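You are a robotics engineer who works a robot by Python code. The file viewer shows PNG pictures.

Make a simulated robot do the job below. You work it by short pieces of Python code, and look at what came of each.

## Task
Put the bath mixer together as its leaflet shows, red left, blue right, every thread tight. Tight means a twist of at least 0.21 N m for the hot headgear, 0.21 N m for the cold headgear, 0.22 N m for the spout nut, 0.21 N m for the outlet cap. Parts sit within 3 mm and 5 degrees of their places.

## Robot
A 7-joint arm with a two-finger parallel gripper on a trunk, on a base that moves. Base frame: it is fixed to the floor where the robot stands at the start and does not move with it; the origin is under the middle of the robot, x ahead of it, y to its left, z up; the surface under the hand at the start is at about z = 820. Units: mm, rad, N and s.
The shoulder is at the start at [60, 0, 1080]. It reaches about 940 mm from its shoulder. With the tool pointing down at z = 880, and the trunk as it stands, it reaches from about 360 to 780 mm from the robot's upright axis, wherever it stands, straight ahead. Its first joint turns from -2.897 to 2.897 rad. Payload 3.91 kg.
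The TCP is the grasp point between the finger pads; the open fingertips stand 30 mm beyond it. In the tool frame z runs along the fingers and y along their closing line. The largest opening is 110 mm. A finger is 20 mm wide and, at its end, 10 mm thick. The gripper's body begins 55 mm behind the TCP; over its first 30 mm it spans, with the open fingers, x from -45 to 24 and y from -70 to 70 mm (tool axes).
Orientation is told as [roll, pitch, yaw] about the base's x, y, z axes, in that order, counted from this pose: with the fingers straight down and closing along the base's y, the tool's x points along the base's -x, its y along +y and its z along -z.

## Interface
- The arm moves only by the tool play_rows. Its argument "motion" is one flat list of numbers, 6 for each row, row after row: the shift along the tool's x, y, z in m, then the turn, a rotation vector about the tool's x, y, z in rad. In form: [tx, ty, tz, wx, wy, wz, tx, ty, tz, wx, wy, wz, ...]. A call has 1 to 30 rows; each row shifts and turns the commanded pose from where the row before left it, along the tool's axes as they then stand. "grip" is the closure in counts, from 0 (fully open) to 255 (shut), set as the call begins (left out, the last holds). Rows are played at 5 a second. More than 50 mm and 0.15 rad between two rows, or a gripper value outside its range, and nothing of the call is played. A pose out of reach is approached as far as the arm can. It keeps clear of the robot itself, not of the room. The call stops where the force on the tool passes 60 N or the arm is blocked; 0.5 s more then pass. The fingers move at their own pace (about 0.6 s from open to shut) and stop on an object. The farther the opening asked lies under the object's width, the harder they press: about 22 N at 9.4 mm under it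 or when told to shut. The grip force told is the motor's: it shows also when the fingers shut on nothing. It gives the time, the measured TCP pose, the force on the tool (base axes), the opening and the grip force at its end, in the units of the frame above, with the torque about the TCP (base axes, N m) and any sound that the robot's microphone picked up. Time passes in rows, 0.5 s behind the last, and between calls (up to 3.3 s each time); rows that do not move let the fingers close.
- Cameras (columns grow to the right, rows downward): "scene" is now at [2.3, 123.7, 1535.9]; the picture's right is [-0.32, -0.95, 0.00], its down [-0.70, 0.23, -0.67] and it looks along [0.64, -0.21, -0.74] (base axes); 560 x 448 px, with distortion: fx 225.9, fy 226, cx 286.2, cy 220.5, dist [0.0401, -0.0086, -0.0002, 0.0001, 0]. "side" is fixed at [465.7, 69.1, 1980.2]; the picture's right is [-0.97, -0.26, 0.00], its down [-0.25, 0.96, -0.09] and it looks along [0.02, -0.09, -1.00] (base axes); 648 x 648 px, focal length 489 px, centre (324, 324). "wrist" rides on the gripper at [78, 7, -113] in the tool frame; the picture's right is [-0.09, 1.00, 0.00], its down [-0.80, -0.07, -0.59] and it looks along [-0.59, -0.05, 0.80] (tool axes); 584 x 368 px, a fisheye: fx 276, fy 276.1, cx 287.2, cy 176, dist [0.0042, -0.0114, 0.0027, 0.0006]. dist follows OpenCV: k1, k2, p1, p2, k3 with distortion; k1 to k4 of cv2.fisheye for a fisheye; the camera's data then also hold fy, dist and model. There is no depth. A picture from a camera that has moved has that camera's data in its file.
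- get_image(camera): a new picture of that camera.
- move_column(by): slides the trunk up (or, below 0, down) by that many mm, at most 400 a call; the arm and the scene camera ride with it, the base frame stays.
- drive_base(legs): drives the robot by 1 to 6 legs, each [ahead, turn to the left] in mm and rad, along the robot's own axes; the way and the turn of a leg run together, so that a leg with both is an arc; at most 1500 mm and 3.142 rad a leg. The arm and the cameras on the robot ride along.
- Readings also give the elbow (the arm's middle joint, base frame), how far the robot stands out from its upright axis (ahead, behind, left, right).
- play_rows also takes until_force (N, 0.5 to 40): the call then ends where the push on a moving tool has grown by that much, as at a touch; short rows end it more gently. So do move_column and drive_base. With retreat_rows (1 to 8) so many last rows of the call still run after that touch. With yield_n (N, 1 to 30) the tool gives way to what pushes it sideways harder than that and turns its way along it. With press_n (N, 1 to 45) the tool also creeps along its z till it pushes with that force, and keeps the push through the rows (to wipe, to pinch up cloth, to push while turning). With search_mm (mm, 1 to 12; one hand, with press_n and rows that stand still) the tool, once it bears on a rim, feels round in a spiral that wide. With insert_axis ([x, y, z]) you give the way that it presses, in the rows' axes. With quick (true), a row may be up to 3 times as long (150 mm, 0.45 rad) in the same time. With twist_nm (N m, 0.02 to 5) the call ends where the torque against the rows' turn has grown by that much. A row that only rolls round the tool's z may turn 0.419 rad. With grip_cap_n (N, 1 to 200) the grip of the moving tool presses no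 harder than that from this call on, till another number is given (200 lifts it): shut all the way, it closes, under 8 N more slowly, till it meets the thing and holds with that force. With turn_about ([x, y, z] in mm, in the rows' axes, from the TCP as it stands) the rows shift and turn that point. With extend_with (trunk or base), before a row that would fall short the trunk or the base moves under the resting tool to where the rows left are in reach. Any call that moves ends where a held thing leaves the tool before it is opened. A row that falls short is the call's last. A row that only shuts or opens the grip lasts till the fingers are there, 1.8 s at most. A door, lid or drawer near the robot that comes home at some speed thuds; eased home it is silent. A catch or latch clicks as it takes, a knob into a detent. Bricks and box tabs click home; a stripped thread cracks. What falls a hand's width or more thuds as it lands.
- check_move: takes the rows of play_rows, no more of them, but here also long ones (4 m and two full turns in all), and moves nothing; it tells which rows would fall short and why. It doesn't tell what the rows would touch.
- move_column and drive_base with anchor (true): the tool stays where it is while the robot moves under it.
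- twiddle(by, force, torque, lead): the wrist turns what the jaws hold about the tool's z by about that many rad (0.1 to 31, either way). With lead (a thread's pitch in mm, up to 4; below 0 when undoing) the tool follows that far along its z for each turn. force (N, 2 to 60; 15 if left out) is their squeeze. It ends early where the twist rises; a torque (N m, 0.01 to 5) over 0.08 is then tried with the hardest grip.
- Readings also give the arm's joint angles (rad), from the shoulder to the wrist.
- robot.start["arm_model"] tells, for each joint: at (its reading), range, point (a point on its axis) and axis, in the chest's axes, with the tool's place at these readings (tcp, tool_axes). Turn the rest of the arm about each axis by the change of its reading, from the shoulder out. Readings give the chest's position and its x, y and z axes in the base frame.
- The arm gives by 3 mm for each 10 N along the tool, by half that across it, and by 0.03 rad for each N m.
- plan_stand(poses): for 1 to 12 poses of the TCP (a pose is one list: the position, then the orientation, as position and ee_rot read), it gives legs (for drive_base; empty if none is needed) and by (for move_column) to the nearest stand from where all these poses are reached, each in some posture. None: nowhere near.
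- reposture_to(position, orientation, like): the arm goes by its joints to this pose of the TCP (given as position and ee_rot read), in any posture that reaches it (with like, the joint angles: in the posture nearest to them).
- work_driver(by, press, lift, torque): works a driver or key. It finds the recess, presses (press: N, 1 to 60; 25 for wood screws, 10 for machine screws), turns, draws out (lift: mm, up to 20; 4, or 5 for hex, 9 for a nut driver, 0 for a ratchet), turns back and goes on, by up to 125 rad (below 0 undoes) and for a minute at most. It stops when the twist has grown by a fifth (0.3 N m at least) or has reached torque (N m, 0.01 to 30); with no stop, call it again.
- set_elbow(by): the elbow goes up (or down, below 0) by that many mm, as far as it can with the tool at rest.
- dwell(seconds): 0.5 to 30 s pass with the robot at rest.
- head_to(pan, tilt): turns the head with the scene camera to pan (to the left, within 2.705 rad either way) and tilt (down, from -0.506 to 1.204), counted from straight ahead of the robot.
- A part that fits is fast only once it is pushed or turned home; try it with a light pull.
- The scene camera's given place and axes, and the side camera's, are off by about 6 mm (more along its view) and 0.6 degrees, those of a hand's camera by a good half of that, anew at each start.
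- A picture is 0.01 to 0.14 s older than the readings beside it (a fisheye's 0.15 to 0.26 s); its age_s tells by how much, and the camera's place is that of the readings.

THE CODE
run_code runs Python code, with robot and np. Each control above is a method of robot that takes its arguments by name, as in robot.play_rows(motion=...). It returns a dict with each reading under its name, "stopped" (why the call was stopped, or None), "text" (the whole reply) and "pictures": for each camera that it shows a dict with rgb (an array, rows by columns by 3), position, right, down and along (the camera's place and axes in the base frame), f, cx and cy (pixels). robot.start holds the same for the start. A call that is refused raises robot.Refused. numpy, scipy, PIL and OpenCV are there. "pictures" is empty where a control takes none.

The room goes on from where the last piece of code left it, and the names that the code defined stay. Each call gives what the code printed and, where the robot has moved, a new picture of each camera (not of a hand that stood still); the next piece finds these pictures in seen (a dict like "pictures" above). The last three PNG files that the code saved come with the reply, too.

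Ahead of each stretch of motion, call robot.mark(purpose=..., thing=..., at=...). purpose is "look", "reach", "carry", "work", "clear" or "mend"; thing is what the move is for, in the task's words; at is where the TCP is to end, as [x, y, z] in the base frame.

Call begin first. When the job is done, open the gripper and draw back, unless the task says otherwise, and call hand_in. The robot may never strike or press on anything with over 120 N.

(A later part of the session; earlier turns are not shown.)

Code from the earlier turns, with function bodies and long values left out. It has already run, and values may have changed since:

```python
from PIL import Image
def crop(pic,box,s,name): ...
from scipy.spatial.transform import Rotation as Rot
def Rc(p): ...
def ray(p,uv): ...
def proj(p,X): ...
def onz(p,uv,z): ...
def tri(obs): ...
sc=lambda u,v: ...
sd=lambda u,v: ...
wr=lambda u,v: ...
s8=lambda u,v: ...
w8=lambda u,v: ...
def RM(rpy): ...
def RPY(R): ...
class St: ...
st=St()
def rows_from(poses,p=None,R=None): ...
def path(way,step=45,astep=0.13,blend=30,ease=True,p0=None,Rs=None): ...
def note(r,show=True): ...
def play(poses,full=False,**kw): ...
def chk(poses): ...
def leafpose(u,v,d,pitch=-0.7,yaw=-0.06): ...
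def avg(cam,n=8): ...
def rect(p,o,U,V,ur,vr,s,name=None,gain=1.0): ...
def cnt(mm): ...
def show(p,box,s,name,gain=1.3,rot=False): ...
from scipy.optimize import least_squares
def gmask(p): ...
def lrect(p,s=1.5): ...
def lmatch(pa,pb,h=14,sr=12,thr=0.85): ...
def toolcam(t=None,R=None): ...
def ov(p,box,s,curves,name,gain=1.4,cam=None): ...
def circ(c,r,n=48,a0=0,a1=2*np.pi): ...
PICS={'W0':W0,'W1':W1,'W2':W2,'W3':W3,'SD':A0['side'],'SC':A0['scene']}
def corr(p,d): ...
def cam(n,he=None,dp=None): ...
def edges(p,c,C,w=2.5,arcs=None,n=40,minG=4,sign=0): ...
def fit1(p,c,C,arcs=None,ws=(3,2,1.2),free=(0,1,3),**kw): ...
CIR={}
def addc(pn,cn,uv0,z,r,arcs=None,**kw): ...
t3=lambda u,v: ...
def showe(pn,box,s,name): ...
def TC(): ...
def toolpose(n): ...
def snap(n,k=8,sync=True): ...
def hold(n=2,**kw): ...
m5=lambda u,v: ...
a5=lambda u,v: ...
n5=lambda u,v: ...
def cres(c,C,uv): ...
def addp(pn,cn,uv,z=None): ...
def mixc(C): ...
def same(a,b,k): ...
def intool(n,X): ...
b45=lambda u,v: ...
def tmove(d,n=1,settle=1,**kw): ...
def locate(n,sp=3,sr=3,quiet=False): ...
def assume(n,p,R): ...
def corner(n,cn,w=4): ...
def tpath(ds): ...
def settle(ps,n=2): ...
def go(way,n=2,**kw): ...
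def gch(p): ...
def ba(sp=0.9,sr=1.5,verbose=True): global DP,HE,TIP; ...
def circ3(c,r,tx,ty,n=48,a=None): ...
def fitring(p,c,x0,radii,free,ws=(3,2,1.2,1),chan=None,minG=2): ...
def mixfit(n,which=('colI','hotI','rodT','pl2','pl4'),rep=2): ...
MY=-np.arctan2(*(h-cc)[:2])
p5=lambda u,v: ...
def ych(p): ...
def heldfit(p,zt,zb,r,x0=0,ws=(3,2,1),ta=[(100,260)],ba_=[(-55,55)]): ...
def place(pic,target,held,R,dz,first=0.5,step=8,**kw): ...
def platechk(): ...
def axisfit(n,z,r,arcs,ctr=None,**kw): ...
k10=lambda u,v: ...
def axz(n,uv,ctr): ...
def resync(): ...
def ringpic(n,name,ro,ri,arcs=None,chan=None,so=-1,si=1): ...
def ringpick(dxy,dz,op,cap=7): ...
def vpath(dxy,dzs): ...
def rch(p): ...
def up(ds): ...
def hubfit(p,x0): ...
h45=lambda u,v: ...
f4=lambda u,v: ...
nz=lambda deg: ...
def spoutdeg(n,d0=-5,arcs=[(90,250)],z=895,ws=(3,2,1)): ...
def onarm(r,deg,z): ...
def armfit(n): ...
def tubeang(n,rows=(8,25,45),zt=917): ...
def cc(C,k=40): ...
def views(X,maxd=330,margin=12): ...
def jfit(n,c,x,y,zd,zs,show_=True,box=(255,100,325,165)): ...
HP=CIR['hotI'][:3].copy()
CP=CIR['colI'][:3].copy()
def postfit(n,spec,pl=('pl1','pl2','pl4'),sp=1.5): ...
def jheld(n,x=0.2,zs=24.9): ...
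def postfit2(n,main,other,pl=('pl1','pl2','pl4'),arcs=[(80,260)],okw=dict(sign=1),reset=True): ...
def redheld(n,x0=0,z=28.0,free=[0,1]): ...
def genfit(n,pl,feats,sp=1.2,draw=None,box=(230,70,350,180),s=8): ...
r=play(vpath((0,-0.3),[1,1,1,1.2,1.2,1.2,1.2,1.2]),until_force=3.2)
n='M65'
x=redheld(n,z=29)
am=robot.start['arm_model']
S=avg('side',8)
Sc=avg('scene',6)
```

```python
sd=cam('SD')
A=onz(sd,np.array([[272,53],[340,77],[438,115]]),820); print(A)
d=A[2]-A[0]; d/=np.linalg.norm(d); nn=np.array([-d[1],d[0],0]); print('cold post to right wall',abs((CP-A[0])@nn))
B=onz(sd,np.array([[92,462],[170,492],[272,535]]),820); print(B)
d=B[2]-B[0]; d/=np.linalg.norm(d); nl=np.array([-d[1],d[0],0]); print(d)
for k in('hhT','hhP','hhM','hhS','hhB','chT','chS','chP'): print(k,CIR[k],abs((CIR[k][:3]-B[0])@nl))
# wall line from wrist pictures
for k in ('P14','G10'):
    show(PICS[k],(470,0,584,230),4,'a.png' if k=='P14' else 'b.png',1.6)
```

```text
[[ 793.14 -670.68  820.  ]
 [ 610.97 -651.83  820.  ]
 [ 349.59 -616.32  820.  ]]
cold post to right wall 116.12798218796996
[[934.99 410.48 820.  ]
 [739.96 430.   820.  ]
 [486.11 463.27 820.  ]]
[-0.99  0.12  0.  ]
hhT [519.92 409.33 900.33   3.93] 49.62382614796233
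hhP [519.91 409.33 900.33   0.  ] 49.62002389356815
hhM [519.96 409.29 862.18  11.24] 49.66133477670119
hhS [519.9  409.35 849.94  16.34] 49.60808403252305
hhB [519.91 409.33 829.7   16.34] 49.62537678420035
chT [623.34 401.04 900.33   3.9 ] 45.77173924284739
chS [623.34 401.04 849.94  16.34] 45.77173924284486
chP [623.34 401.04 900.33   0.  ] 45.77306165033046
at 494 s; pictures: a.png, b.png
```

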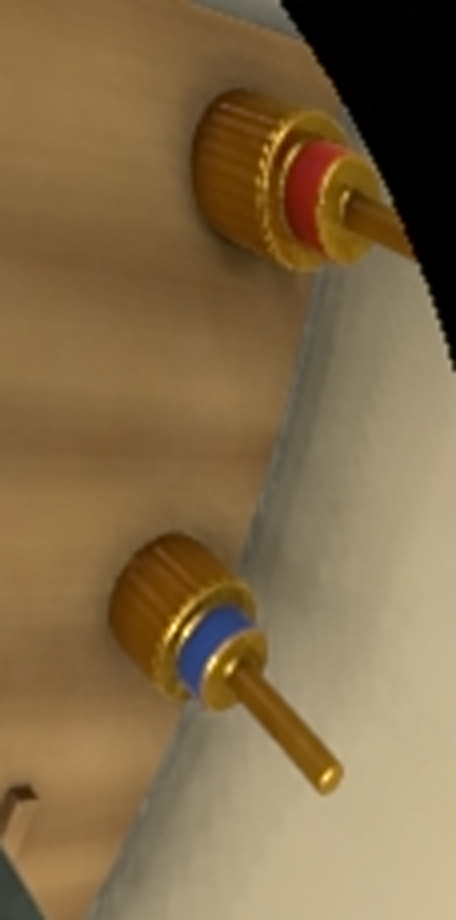

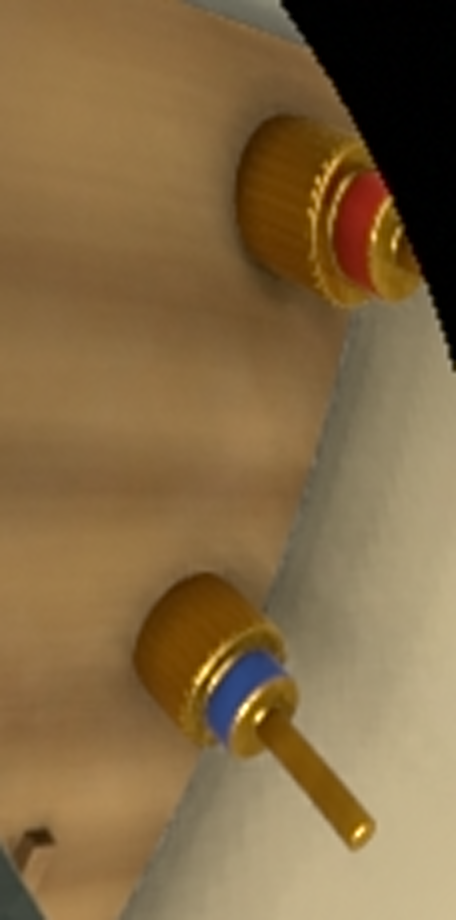

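```python
p46=np.array([501.8,-442.4,963.8])
for uv in [(50,140),(110,65),(180,125),(125,205),(45,150),(70,180)]:
    u=np.array([330+uv[0]/9-.5,125+uv[1]/9-.5])
    print(uv,[round(float(np.linalg.norm(onz(sd,u,p46[2]+h)[0][:2]-p46[:2])),1) for h in(100,115,130,140)])
crop(PICS['S46'],(320,110,380,160),16,'a.png')
WY=np.pi/2-0.118
def Rt(yaw,tilt): return RM([0,0,yaw])@Rot.from_rotvec([0,tilt,0]).as_matrix()
for s in(1,-1):
    R=Rt(WY,s*0.175); print(s,'tool z',R[:,2],'tool x',R[:,0])
```

```text
(50, 140) [89.6, 94.4, 99.6, 103.2]
(110, 65) [69.0, 73.8, 79.1, 82.8]
(180, 125) [66.5, 72.8, 79.3, 83.7]
(125, 205) [88.2, 94.2, 100.4, 104.5]
(45, 150) [91.8, 96.7, 101.9, 105.5]
(70, 180) [92.1, 97.5, 103.1, 106.9]
1 tool z [-0.02 -0.17 -0.98] tool x [-0.12 -0.98  0.17]
-1 tool z [ 0.02  0.17 -0.98] tool x [-0.12 -0.98 -0.17]
at 494 s; pictures: a.png
```

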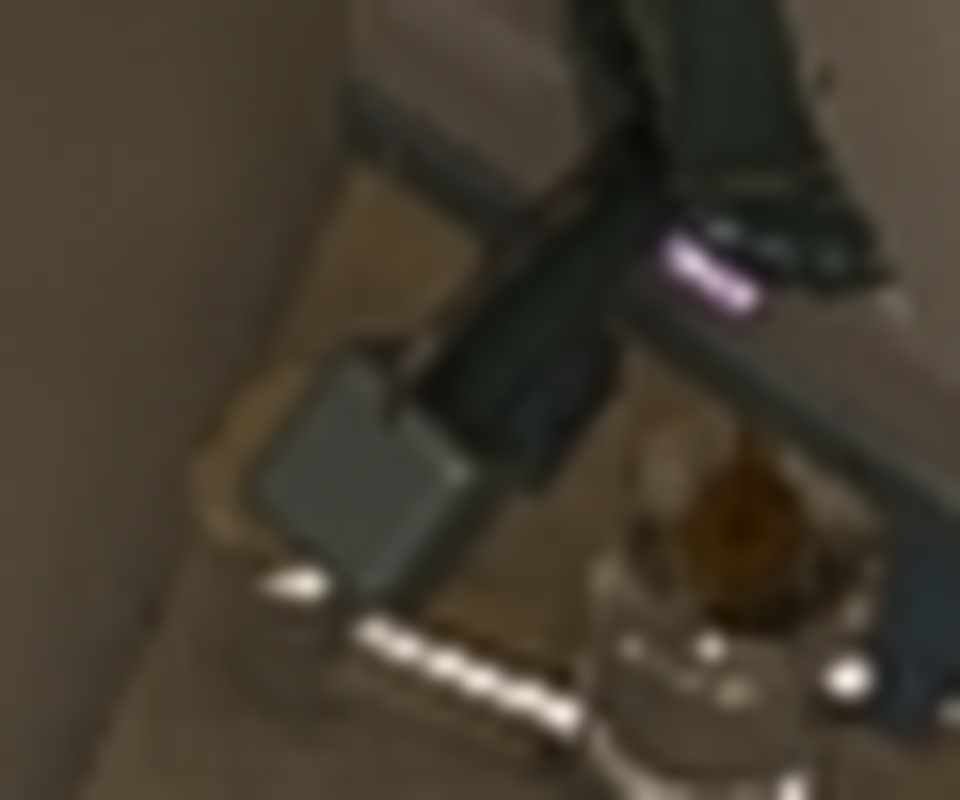

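```python
TL=-0.175
RH=Rt(WY,TL)
def hgpose(xy,zb,R,zg=21.0): return np.r_[xy[:2],zb+15.2]-R@np.array([0,0,zg])
HH=CIR['hhS'][:2].copy()
qg=hgpose(HH,829.8,RH); away=np.array([-np.sin(0.118),-np.cos(0.118),0]); print(qg,away)
hov=qg+away*10+[0,0,32]
st.p,st.R=toolpose('M65')
p0=st.p.copy()
w=[(p0+[0,0,45],None),(np.r_[466,-460,1022],None),(np.r_[470,-350,1025],RM([0,0,-0.05])),(np.r_[495,200,1000],Rt(WY-0.1,TL)),(qg+away*55+[0,0,85],RH),(hov,RH)]
P=settle(path(w,step=46,astep=0.14,blend=18),3); print(len(P))
c=robot.check_move(motion=rows_from(P)); print(c['text'])
```

```text
[519.47 405.72 865.68] [-0.12 -0.99  0.  ]
26
every row is in reach
at 494 s; pictures: scene, wrist, side
```

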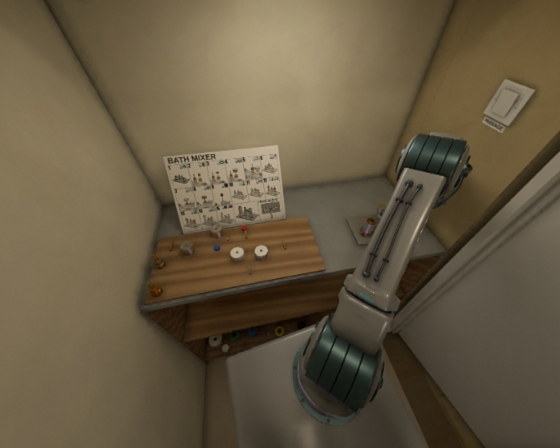

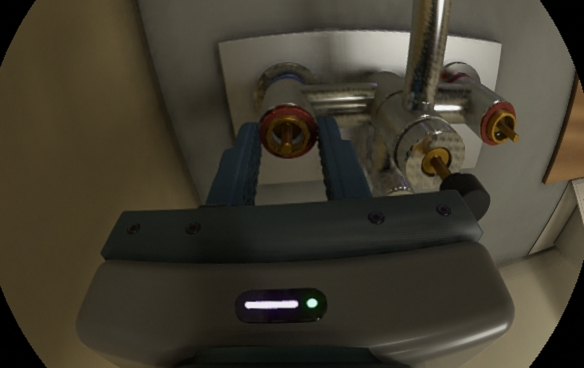

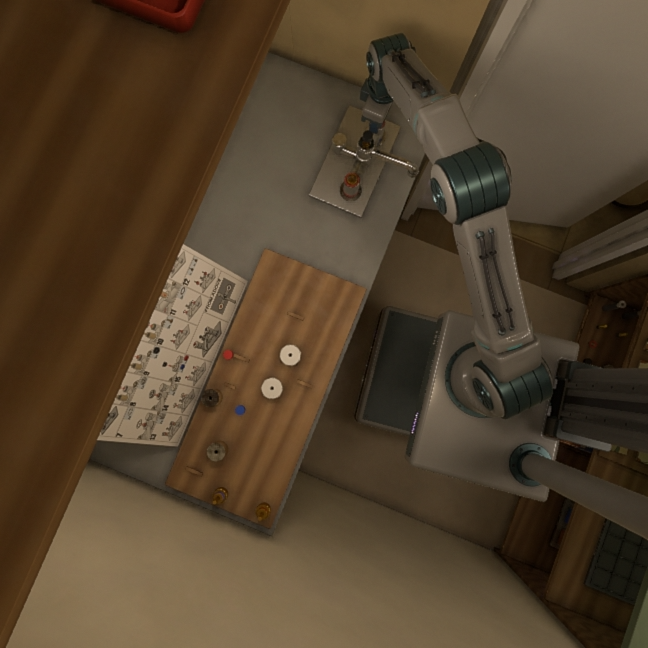

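```python
robot.mark(purpose='clear',thing='second red washer',at=[490,-516,1010])
r=play([(p0,st.R.copy()),(p0+[0,0,2],st.R.copy())],grip=cnt(47),grip_cap_n=200)
robot.mark(purpose='reach',thing='hot (red) headgear',at=list(qg))
w=[(p0+[0,0,80],None),(np.r_[468,-440,1032],None),(np.r_[470,-330,1028],RM([0,0,-0.05])),(np.r_[495,200,1000],Rt(WY-0.1,TL)),(qg+away*55+[0,0,85],RH),(hov,RH)]
P=settle(path(w,step=46,astep=0.14,blend=18),3); print(len(P))
r=play(P)
n='P17'; snap(n,sync=False)
def hgcur(xy,zb,k=40): return [cc(np.r_[xy[:2],zb,16.34],k),cc(np.r_[xy[:2],zb+20.15,16.34],k),cc(np.r_[xy[:2],zb+32.4,11.24],30),cc(np.r_[xy[:2],zb+70.55,3.9],16)]
ov(PICS[n],np.array((220,70,360,210)),7,hgcur(HH,829.8),'a.png',gain=1.8,cam=cam(n));
```

```text
t 495.3 pos [492.5, -513.7, 934.4] rot [-0.005, 0.004, -0.163] F [-0.1, 0.2, 0.5] T [-0.01, 0.0, -0.02] open 47.0 ff 0.1 stop None | log 0
  >> ["joints allow a turn about the tool's z of: [4.363, -2.618]"]
27
t 501.0 pos [517.1, 398.6, 897.0] rot [-0.008, -0.175, 1.458] F [0.0, 0.3, 0.2] T [0.0, -0.02, 0.01] open 47.0 ff 0.0 stop None | log 0
  >> ['mean force: [0.13, 0.32, -0.41]', "joints allow a turn about the tool's z of: [4.538, -3.142]"]
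P17 tool by camera [515.8  399.41 899.76] [  -7.79 -173.84 1457.65] | commanded [518.3  395.79 897.68] [   0.  -175.  1452.8]
at 501 s; pictures: scene, wrist, side, a.png
```

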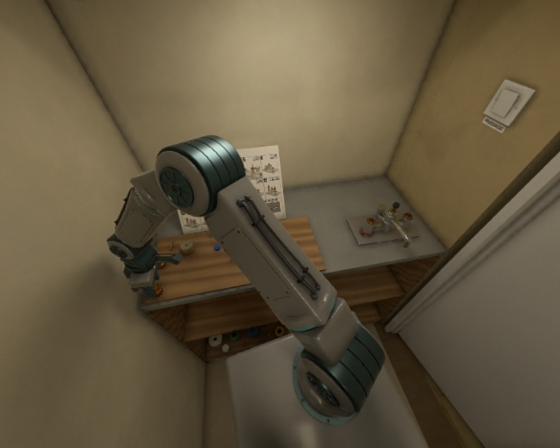

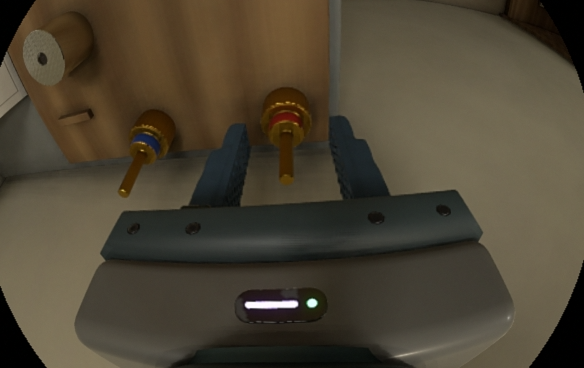

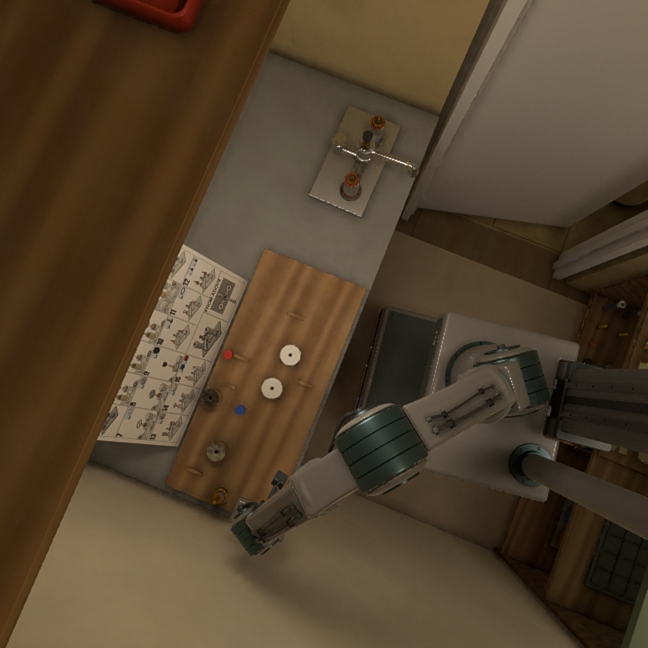

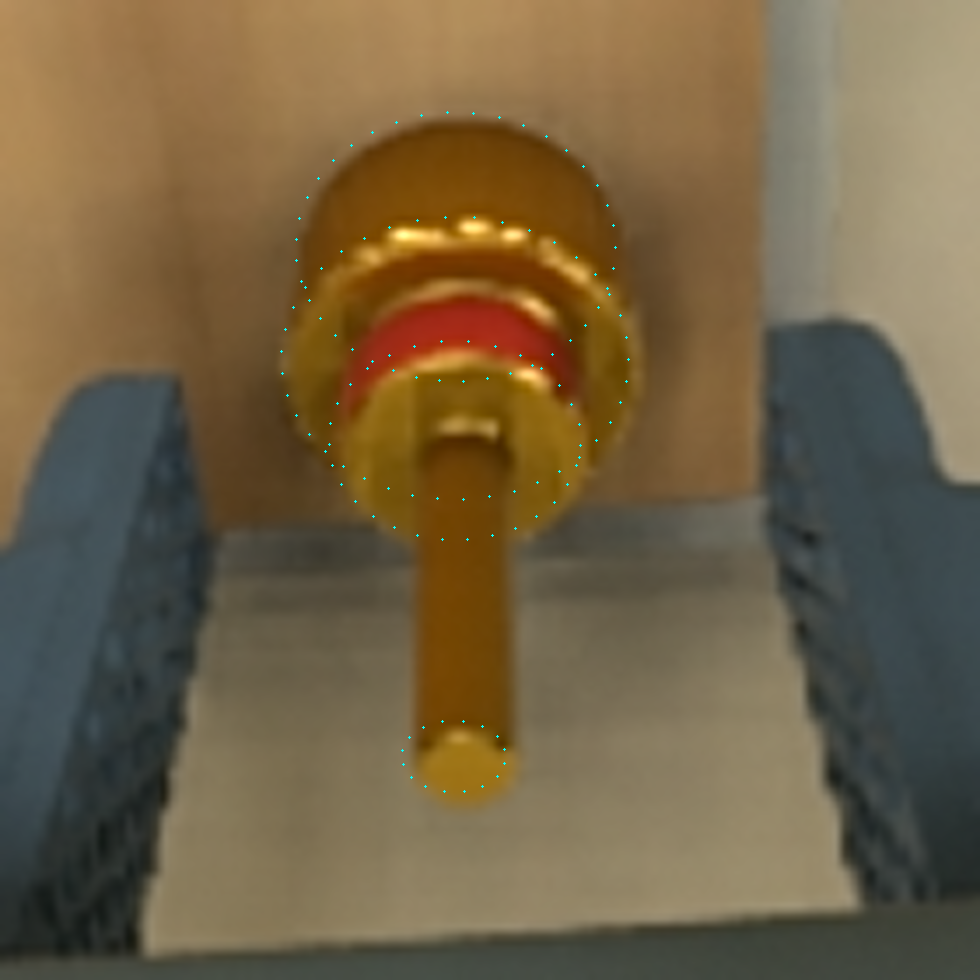

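```python
n='P17'
# base-frame fit; camera is on the -y side (about 263 deg)
def hgfit_base(n,xy,zb,az,free=[0,1,2]):
    rad=[(16.34,0,[(az-75,az+75)],0),(11.24,0,[(az+110,az+150),(az-150,az-110)],32.4),(3.9,0,[(az+85,az+275)],70.55),(16.34,0,[(az+70,az+110),(az-110,az-70)],20.15)]
    x,m,cn=fitring(PICS[n],cam(n),[xy[0],xy[1],zb,0,0],rad,free,ws=(3,2,1.2,1)); print(x,round(m,2),cn); return x
x=hgfit_base(n,HH,829.8,263,[0,1]); x3=hgfit_base(n,HH,829.8,263)
xc=hgfit_base(n,CIR['chS'],829.8,215,[0,1])
W=onz(cam(n),np.array([[220+300/7,70+592/7],[220+700/7,70+570/7]]),820); print(W,[(w_-np.r_[x[:2],820])@(-away) for w_ in W])
ov(PICS[n],np.array((100,70,360,210)),4,hgcur(x,x[2])+hgcur(xc,xc[2]),'a.png',gain=1.8,cam=cam(n));
```

```text
[519.4  410.51 829.8    0.     0.  ] 0.27 [17, 10, 22, 6]
[519.28 409.88 830.62   0.     0.  ] 0.2 [17, 10, 22, 5]
[623.87 402.18 829.8    0.     0.  ] 0.24 [17, 10, 22, 8]
[[550.21 460.44 820.  ]
 [500.68 467.02 820.  ]] [np.float64(53.208294775806166), np.float64(53.90922874312038)]
at 501 s; pictures: a.png
```

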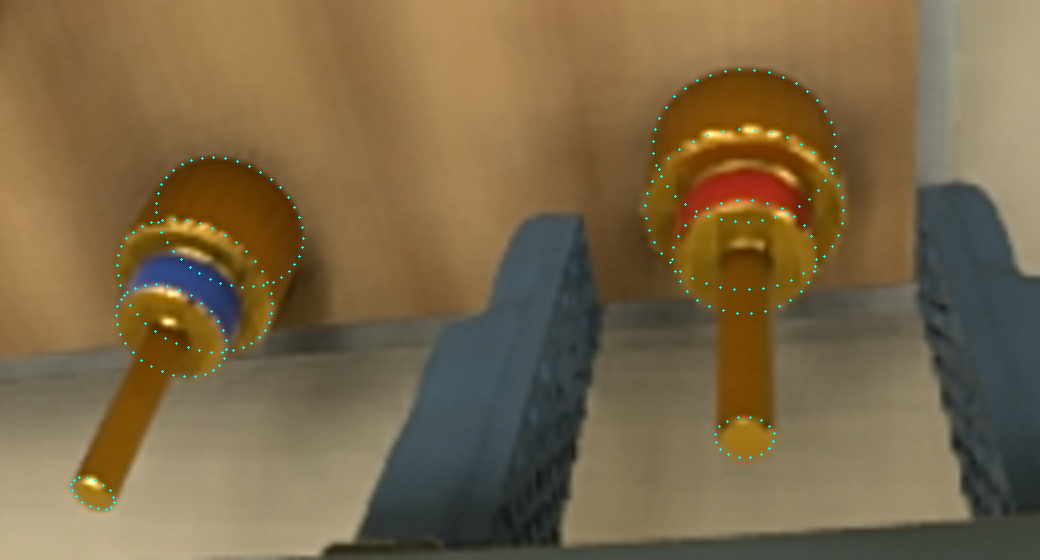

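```python
st.p,st.R=toolpose('P17')
qg=hgpose([519.33,410.15],830.3,RH)
P=[(st.p+(qg-st.p)*f,RH) for f in(0.25,0.55,0.8,0.95,1.0)]
r=play(P,until_force=8,grip=cnt(44))
r=hold(4,grip=255,grip_cap_n=200)
n='G13'; snap(n,sync=False)
def TCflip():
    c=dict(TC()); F=np.diag([-1.,1,-1])
    for k in('position','right','down','along'): c[k]=F@c[k]
    return c
def hgheld(n,x0,free=[0,1,2,3,4],fing=True):
    """frame F: tool frame with x,z flipped (z up, camera at -x). returns bottom centre and axis in the tool frame"""
    az=175
    rad=[(16.34,0,[(az-55,az+55)],0),(11.24,0,[(az+110,az+150),(az-150,az-110)],32.4),(3.9,0,[(az+85,az+275)],70.55),(11.24,0,[(az-50,az+50)],32.4)][:3]
    x,m,cn=fitring(PICS[n],TCflip(),x0,rad,free,ws=(3,2,1.2,1)); 
    Q=Rot.from_rotvec([x[3],x[4],0]).as_matrix(); F=np.diag([-1.,1,-1])
    b=F@x[:3]; a=F@Q[:,2]; print('bottom',b,'axis*1000',a*1000,round(m,2),cn)
    cur=[np.array([F@(x[:3]+Q@v) for v in c]) for c in hgcur([0,0],0)]
    return x,b,a,cur
ax=RH.T@np.array([0,0,1.]); b0=np.array([0,0,21.])-15.2*ax; print(b0,ax)
x0=np.r_[-b0[0],b0[1],-b0[2],0,0.175]
xh,bh,ah,cur=hgheld(n,x0,[0,1,2]); xh,bh,ah,cur=hgheld(n,xh)
ov(PICS[n],np.array((220,80,360,230)),7,cur,'a.png',gain=1.8,cam=TC());
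```

```text
t 502.9 pos [520.0, 404.0, 865.2] rot [0.001, -0.175, 1.454] F [-0.3, 1.4, -0.2] T [-0.02, -0.03, -0.03] open 44.1 ff 0.1 stop None | log 0
  >> ["joints allow a turn about the tool's z of: [4.538, -3.142]"]
t 504.1 pos [521.6, 404.6, 865.6] rot [-0.001, -0.173, 1.455] F [-0.1, -1.0, 1.1] T [-0.01, -0.03, 0.0] open 31.2 ff 22.0 stop None | log 0
  >> ['mean force: [-0.25, -0.33, 0.28]', "joints allow a turn about the tool's z of: [4.538, -3.142]"]
G13 tool by camera [520.28 405.07 864.2 ] [  -0.43 -173.82 1455.67] | commanded [518.9  406.52 866.18] [   0.  -175.  1452.8]
[ 2.65  0.   35.97] [-0.17  0.   -0.98]
bottom [ 1.02 -0.22 36.17] axis*1000 [-174.11    0.   -984.73] 0.16 [13, 10, 9]
bottom [ 1.09  0.23 36.15] axis*1000 [-181.97  -28.48 -982.89] 0.13 [13, 9, 14]
at 504 s; pictures: scene, wrist, side, a.png
```

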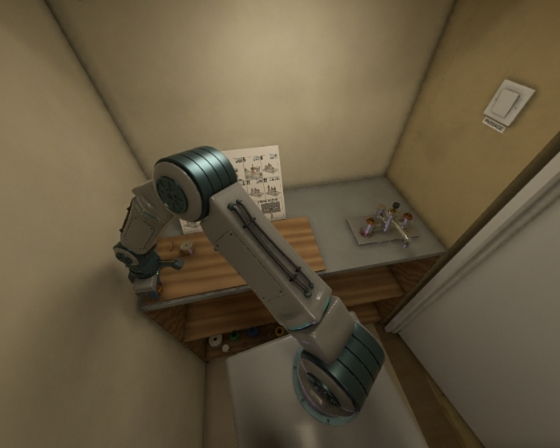

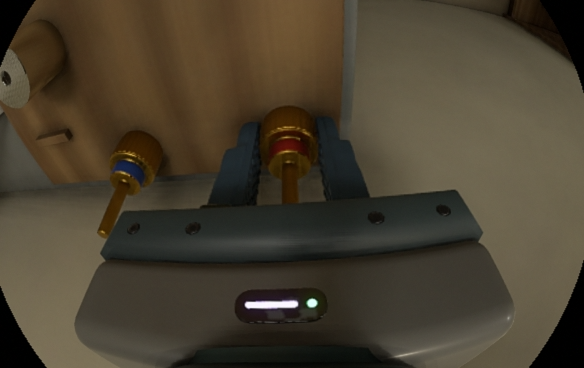

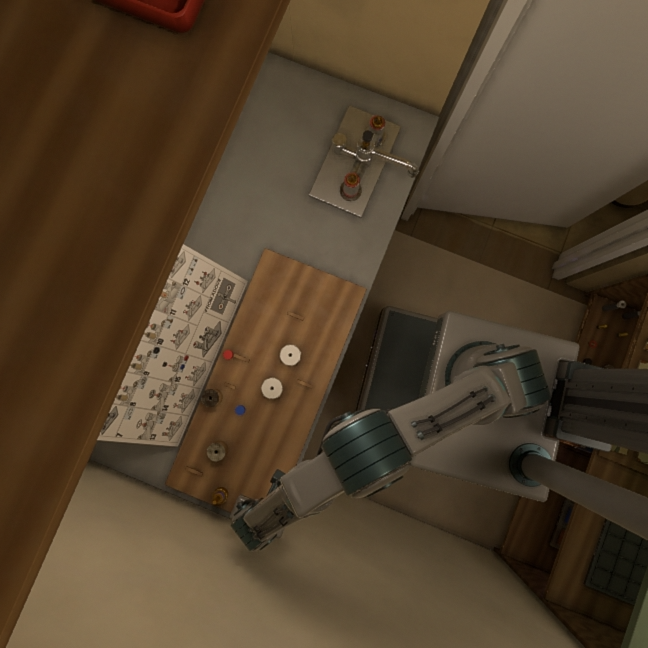

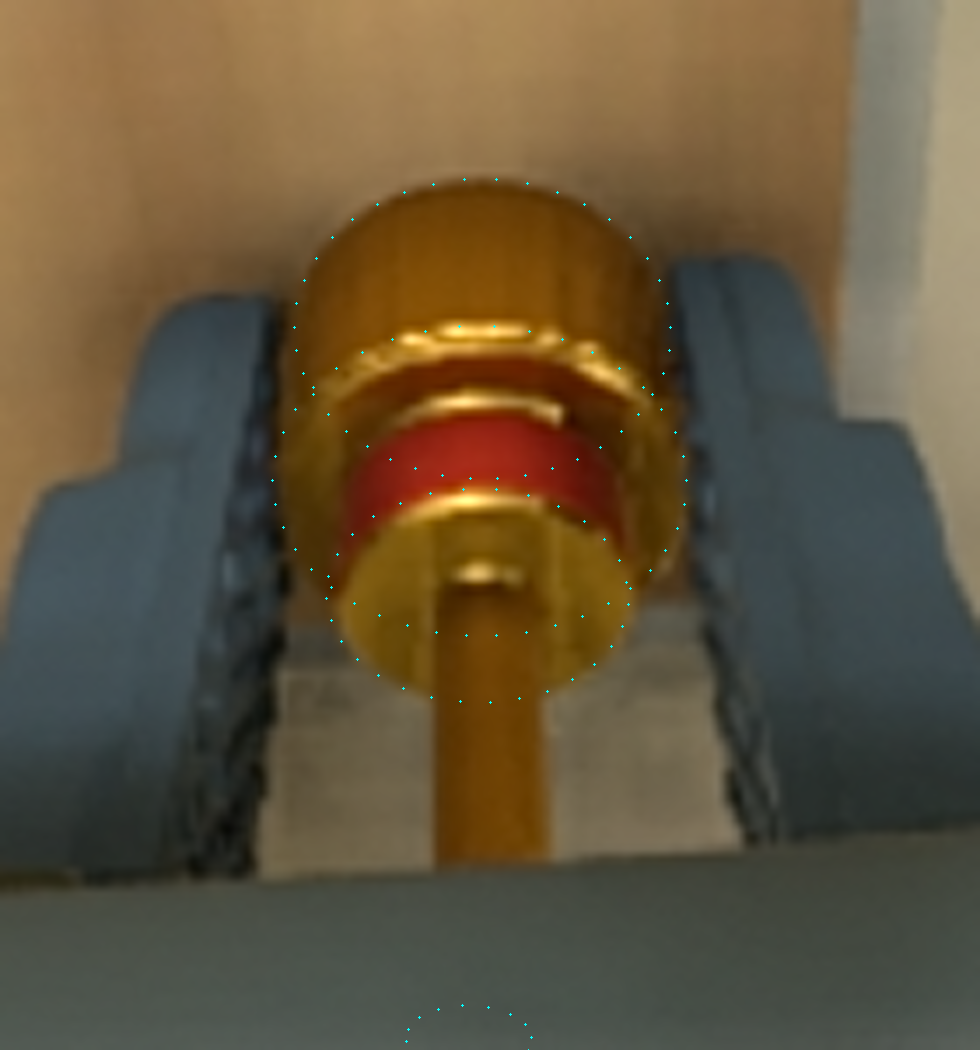

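```python
def hgheld(n,x0,free=[0,1,2]):
    az=175
    rad=[(16.34,0,[(az-60,az+60)],0),(11.24,0,[(az+105,az+155),(az-155,az-105)],32.4)]
    x,m,cn=fitring(PICS[n],TCflip(),x0,rad,free,ws=(3,2,1.2,1)); 
    Q=Rot.from_rotvec([x[3],x[4],0]).as_matrix(); F=np.diag([-1.,1,-1])
    b=F@x[:3]; a=F@Q[:,2]; print('bottom',b,'axis*1000',a*1000,round(m,2),cn)
    cur=[np.array([F@(x[:3]+Q@v) for v in c]) for c in hgcur([0,0],0)]
    return x,b,a,cur
x0=np.r_[-1.0,0,-36.0,0,0.174]
hgheld('G13',x0,[0,1]); xh,bh,ah,cur=hgheld('G13',x0)
RP=Rt(MY,-0.174)
tg=np.r_[HP[:2],921.6+9]-RP@bh
robot.mark(purpose='carry',thing='hot headgear onto the hot post',at=list(np.r_[HP[:2],906]-RP@bh))
st.p,st.R=toolpose('G13'); p0=st.p.copy()
w=[(p0+away*6+[0,0,25],RH),(p0+away*70+[0,0,90],RH),(np.r_[500,-200,995],Rt(MY+0.1,-0.174)),(tg+[0,8,22],RP),(tg,RP)]
P=settle(path(w,step=42,astep=0.13,blend=15),3); print(len(P))
r=play(P)
n='M66'; snap(n,sync=False)
xh2,bh2,ah2,cur=hgheld(n,xh)
ov(PICS[n],np.array((220,60,360,210)),7,cur,'a.png',gain=1.8,cam=TC());
```

```text
bottom [ 0.99 -0.13 36.  ] axis*1000 [-173.12    0.   -984.9 ] 0.13 [14, 12]
bottom [ 0.98 -0.12 36.02] axis*1000 [-173.12    0.   -984.9 ] 0.12 [14, 12]
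24
t 509.0 pos [507.2, -368.5, 962.5] rot [0.003, -0.172, -0.157] F [-0.2, -0.1, -1.5] T [-0.03, 0.01, 0.0] open 31.2 ff 21.9 stop None | log 0
  >> ['mean force: [-0.25, -0.5, -1.87]', "joints allow a turn about the tool's z of: [4.538, -3.142]"]
M66 tool by camera [ 506.39 -368.66  963.33] [   2.87 -170.24 -154.7 ] | commanded [ 508.34 -367.33  966.25] [  -0.   -174.   -155.66]
bottom [ 1.27  0.   35.54] axis*1000 [-173.12    0.   -984.9 ] 0.15 [14, 12]
at 509 s; pictures: scene, wrist, side, a.png
```

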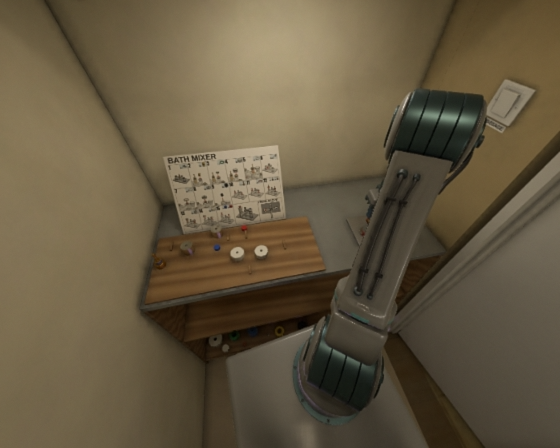

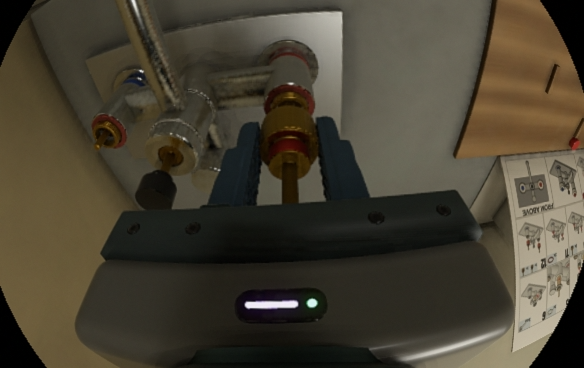

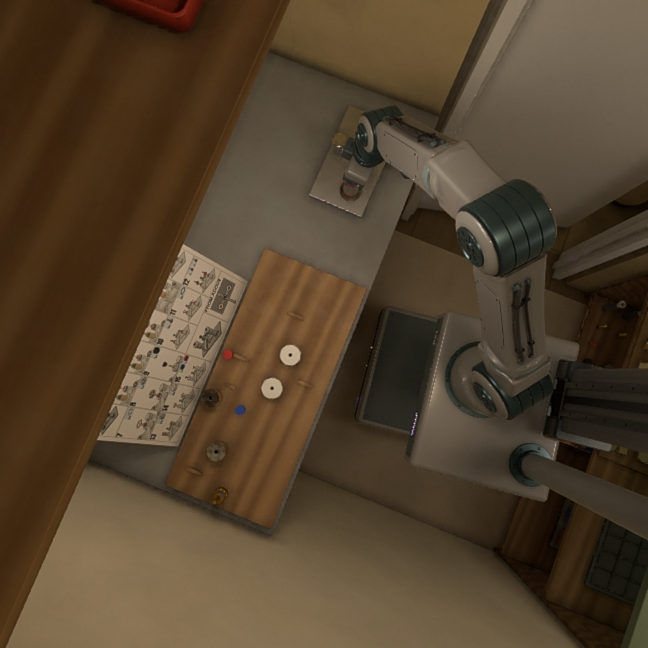

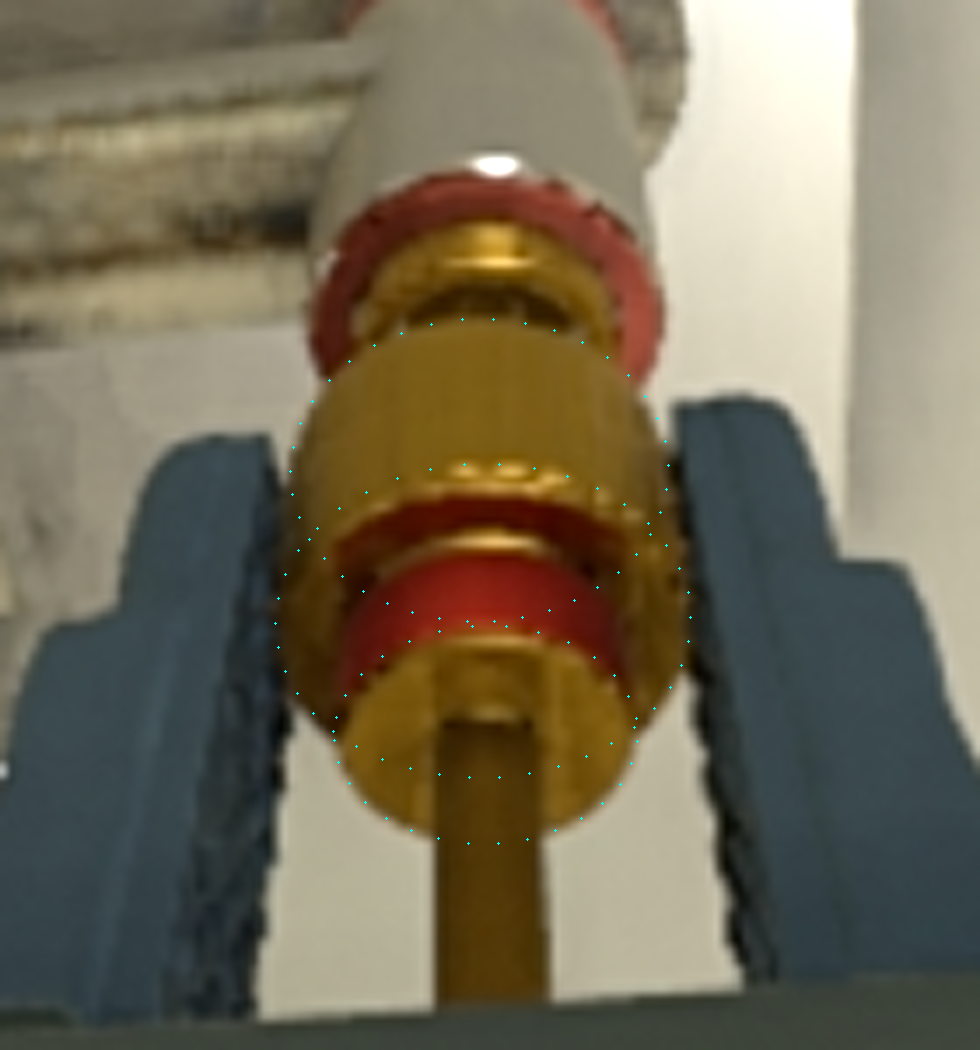

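```python
CIR['hotW']=np.r_[HP[:2],901.6,17.15]; CIR['colW']=np.r_[CP[:2],901.6,17.15]
n='M66'
genfit(n,('pl1','pl2','pl3'),dict(knobT=dict(),hotI=dict(ch=ych,sign=1,arcs=[(125,215)]),hotW=dict(ch=rch,sign=-1,arcs=[(70,270)]),colI=dict(ch=ych,sign=1,arcs=[(60,230)])),draw=['hotW','hotI','hotT','colW','colI','knobT'],box=(70,60,350,220),s=4)
bh=np.array([1.1,-0.05,35.8]); ah=np.array([-0.1731,0,-0.9849])
def partpose(n,b,a):
    p,R=toolpose(n); return p+R@b,R@a
B,A=partpose(n,bh,ah); print(B,A*1000,B-HP)
```

```text
knobT [-0.07  0.08] 26 0.17
  hotI [ 0.14 -0.04] 11 0.35
  hotW [-0.75 -0.03] 30 0.28
  colI [0.16 0.1 ] 29 0.13
M66 dp [ 0.52  0.26  0.58 -0.39 -1.6   2.83] cost 54.5 tool [ 507.09 -368.5   963.16] [   3.79 -170.65 -157.97] cmd [ 508.34 -367.33  966.25] [  -0.   -174.   -155.66]
  corners [('pl1', array([-0.2,  1.3])), ('pl2', array([ 1. , -0.2])), ('pl3', array([-0.3, -0.6]))]
[ 512.03 -369.21  927.69] [  2.7   -4.21 999.98] [-1.5  -0.95 20.07]
at 509 s; pictures: a.png
```

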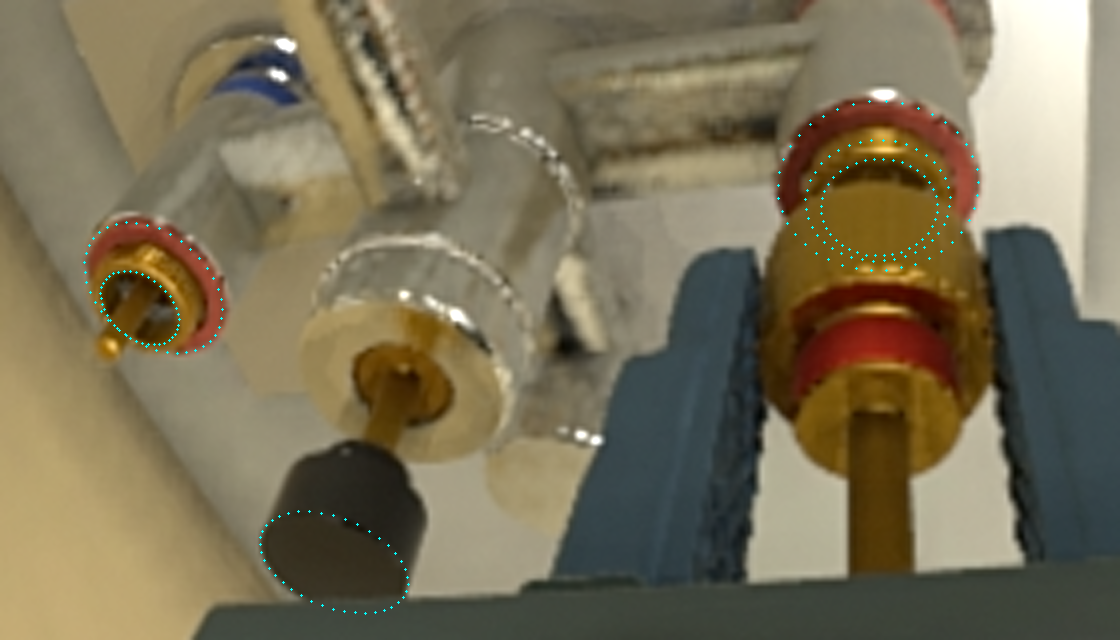

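```python
CIR['hotW'][2]=900.7; CIR['colW'][2]=900.7
FH=dict(knobT=dict(arcs=[(60,300)]),hotW=dict(ch=rch,sign=-1,arcs=[(80,260)]),colI=dict(ch=ych,sign=1,arcs=[(60,230)]))
genfit(n,('pl1','pl2','pl3'),dict(FH,hotI=dict(ch=ych,sign=1,arcs=[(125,215)])))
B,A=partpose(n,bh,ah); print(B,A*1000,B-HP)
r=place(n,HP,bh,RP,9.0)
n='M67'; snap(n,sync=False)
FH2=dict(FH); FH2.pop('knobT')
genfit(n,('pl1','pl2','pl3'),FH2,draw=['hotW','hotI','hotT','colW','colI','knobT'],box=(70,60,350,220),s=4)
B,A=partpose(n,bh,ah); print(B,A*1000,B-HP)
```

```text
knobT [-0.04  0.06] 22 0.21
  hotW [-0.4  -0.01] 26 0.24
  colI [0.16 0.09] 29 0.13
  hotI [ 0.04 -0.04] 11 0.35
M66 dp [ 0.56  0.26  0.55 -0.09 -1.58  2.27] cost 38.0 tool [ 507.04 -368.45  963.15] [   3.42 -170.33 -157.51] cmd [ 508.34 -367.33  966.25] [  -0.   -174.   -155.66]
  corners [('pl1', array([-0.3,  1.2])), ('pl2', array([ 1.1, -0.3])), ('pl3', array([-0.4, -0.6]))]
[ 511.98 -369.16  927.68] [  3.08  -3.9  999.98] [-1.55 -0.9  20.06]
t 510.1 pos [507.9, -367.0, 952.1] rot [0.004, -0.172, -0.157] F [-0.9, 0.4, -1.9] T [0.0, 0.03, -0.02] open 31.2 ff 22.1 stop None | log 0
  >> ['mean force: [-0.17, -0.26, -1.81]', "joints allow a turn about the tool's z of: [4.538, -3.142]"]
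M67 tool by camera [ 506.65 -367.51  952.07] [   2.56 -170.65 -157.98] | commanded [ 508.48 -367.42  952.07] [  -0.   -174.   -155.66]
  hotW [-0.05  0.06] 24 0.31
  colI [0.04 0.02] 29 0.13
M67 dp [ 0.7   0.59  0.06 -0.14  0.8  -0.55] cost 16.3 tool [ 507.3  -366.85  952.48] [   2.7  -170.82 -157.05] cmd [ 508.48 -367.42  952.07] [  -0.   -174.   -155.66]
  corners [('pl1', array([-0.2,  1. ])), ('pl2', array([0., 0.])), ('pl3', array([-0.4, -1.6]))]
[ 512.25 -367.59  917.02] [  2.7   -3.12 999.99] [-1.28  0.67  9.39]
at 510 s; pictures: scene, wrist, side, a.png
```

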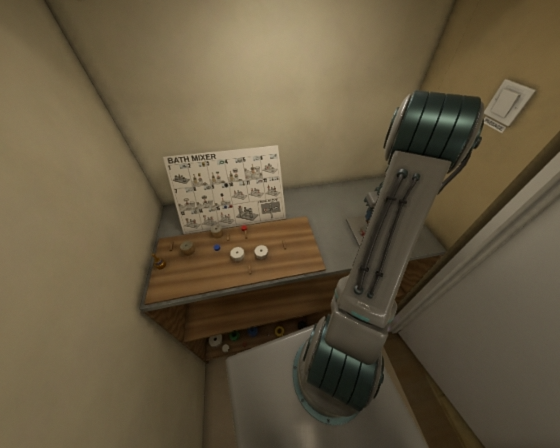

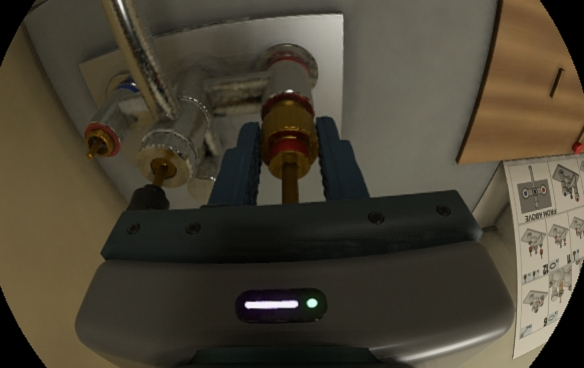

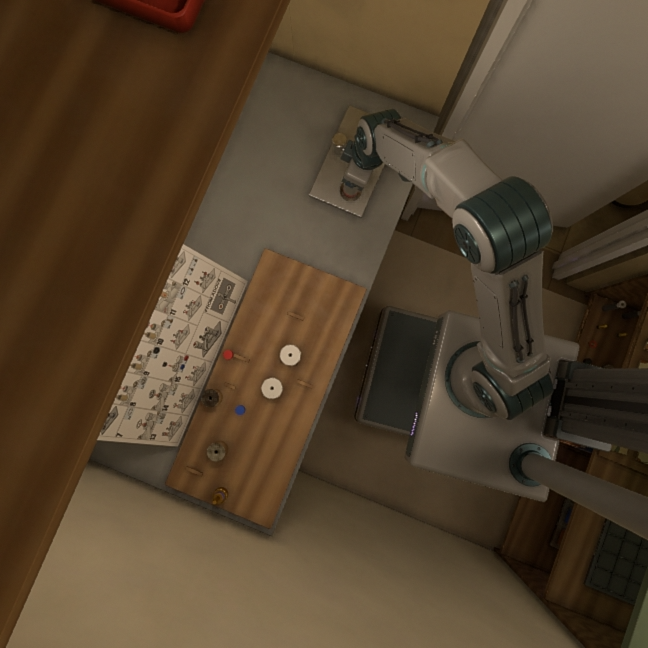

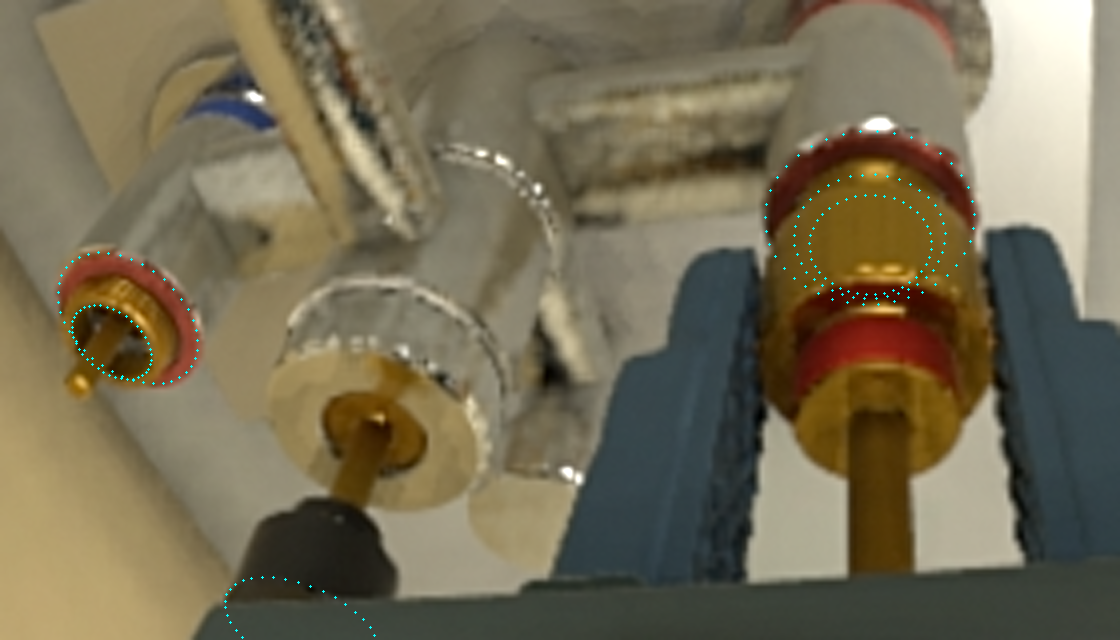

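```python
def wpath(dxy,dzs):
    q=st.p+np.array([dxy[0],dxy[1],0.]); out=[]
    for d in dzs: q=q+[0,0,-d]; out.append((q.copy(),st.R.copy()))
    return out
r=play(wpath((1.2,-0.55),[0.3,0.8,1.2]+[1.5]*10),until_force=4)
n='M68'; snap(n,sync=False)
genfit(n,('pl1','pl2','pl3'),dict(colI=dict(ch=ych,sign=1,arcs=[(60,230)])),draw=['hotW','hotI','hotT','colW','colI','knobT'],box=(70,60,350,220),s=4)
xh2,bh2,ah2,cur=hgheld(n,xh)
B,A=partpose(n,bh,ah); print(B,A*1000,B-HP)
```

```text
t 512.0 pos [508.3, -368.5, 947.5] rot [0.004, -0.172, -0.157] F [-0.6, 0.5, -2.3] T [0.01, 0.02, 0.0] open 31.2 ff 21.6 stop stopped in row 7: the force on the tool changed by as much as was asked; the commanded pose now lies on the row's line, as far along as the tool got | log 0
  >> ["joints allow a turn about the tool's z of: [4.538, -3.142]", "stopped in row 7: the force on the tool changed by as much as was asked; the commanded pose now lies on the row's line, as far along as the tool got"]
M68 tool by camera [ 508.79 -369.14  947.44] [   2.25 -171.36 -154.64] | commanded [ 508.3 -368.5  947.5] [   4. -172. -157.]
  colI [0.04 0.02] 29 0.11
M68 dp [ 0.46 -0.07 -1.29 -0.13  0.9  -0.55] cost 5.1 tool [ 507.98 -368.35  948.31] [   2.47 -171.53 -153.65] cmd [ 508.3 -368.5  947.5] [   4. -172. -157.]
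  corners [('pl1', array([-0.2,  0.4])), ('pl2', array([ 0.1, -0. ])), ('pl3', array([-0.7, -0.7]))]
bottom [ 1.61  0.06 35.07] axis*1000 [-173.12    0.   -984.9 ] 0.15 [14, 12]
[ 512.96 -369.09  912.84] [  2.05  -2.78 999.99] [-0.57 -0.83  5.22]
at 512 s; pictures: scene, wrist, side, a.png
```

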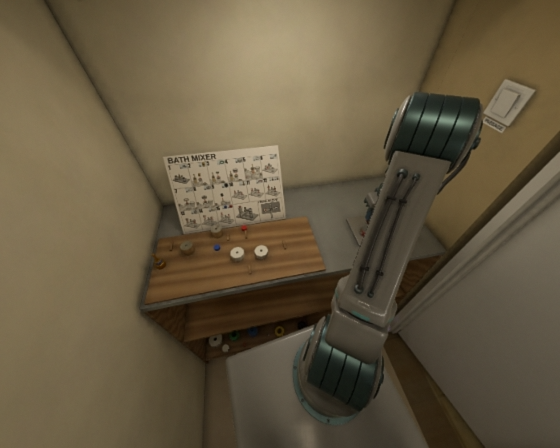

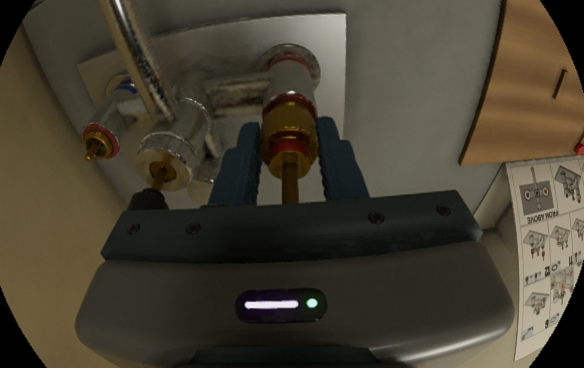

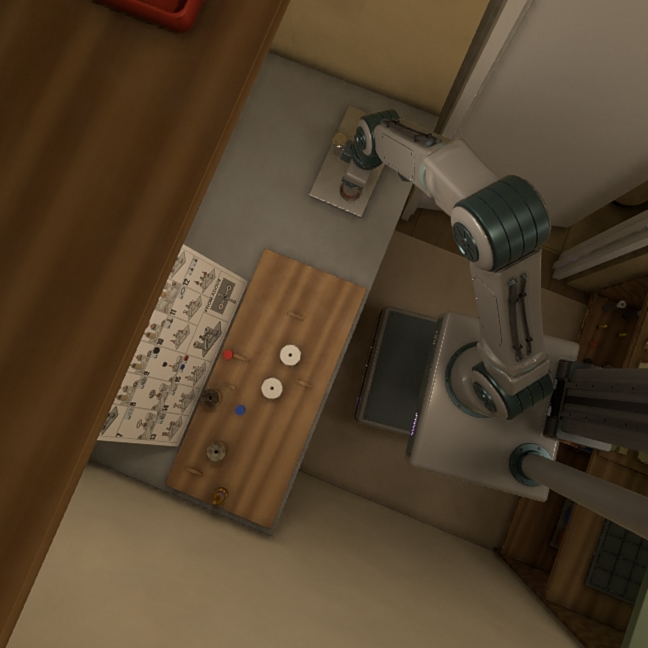

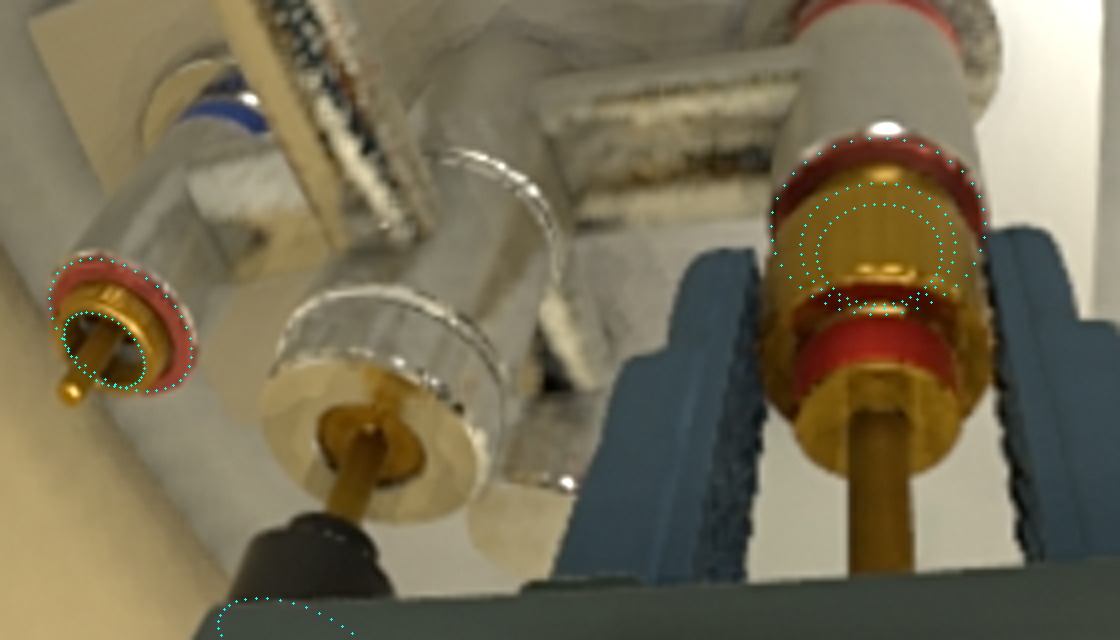

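```python
def stemviews(P_,names,z0=921.6):
    ims=[]; 
    for k in names:
        c=cam(k); u=proj(c,np.r_[P_[:2],z0][None])[0]
        b=np.array([u[0]-12,u[1]-12,0,0]).round().astype(int); b[2:]=b[:2]+24
        ims.append(ov(PICS[k],b,10,[cc(np.r_[P_[:2],z0,2.95],16)],None,gain=2,cam=c))
    return np.hstack(ims)
def stemfit(P_,names,z0=921.6):
    x=np.r_[P_[:2],z0]
    for w in(3,2,1.2):
        E=[]
        for k in names:
            c=cam(k); az=np.degrees(np.arctan2(*(c['position']-x)[[1,0]]))
            E.append(edges(PICS[k],c,np.r_[x,2.95],w,[(az+90,az+270)],n=40,minG=3))
        o=least_squares(lambda v:np.concatenate([cres(cam(k),np.r_[v,2.95],e) for k,e in zip(names,E) if len(e)]),x,loss='soft_l1',f_scale=0.3); x=o.x
    print(x,x[:2]-P_[:2],np.median(np.abs(o.fun)),[len(e) for e in E]); return x
NH=['M54','M56','M62','M63','M58','M60']; NC=['M58','M60','M66','M67','M62','M63']
jh=stemfit(HP,NH); jc=stemfit(CP,NC)
Image.fromarray(np.vstack([stemviews(jh,NH,jh[2]),stemviews(jc,NC,jc[2])])).save('a.png')
```

```text
[ 513.66 -367.61  920.95] [0.13 0.65] 0.47930905300945015 [19, 21, 21, 20, 17, 14]
[ 491.53 -517.13  921.96] [ 1.42 -0.59] 0.4998951580315163 [13, 12, 8, 11, 10, 10]
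at 512 s; pictures: a.png
```

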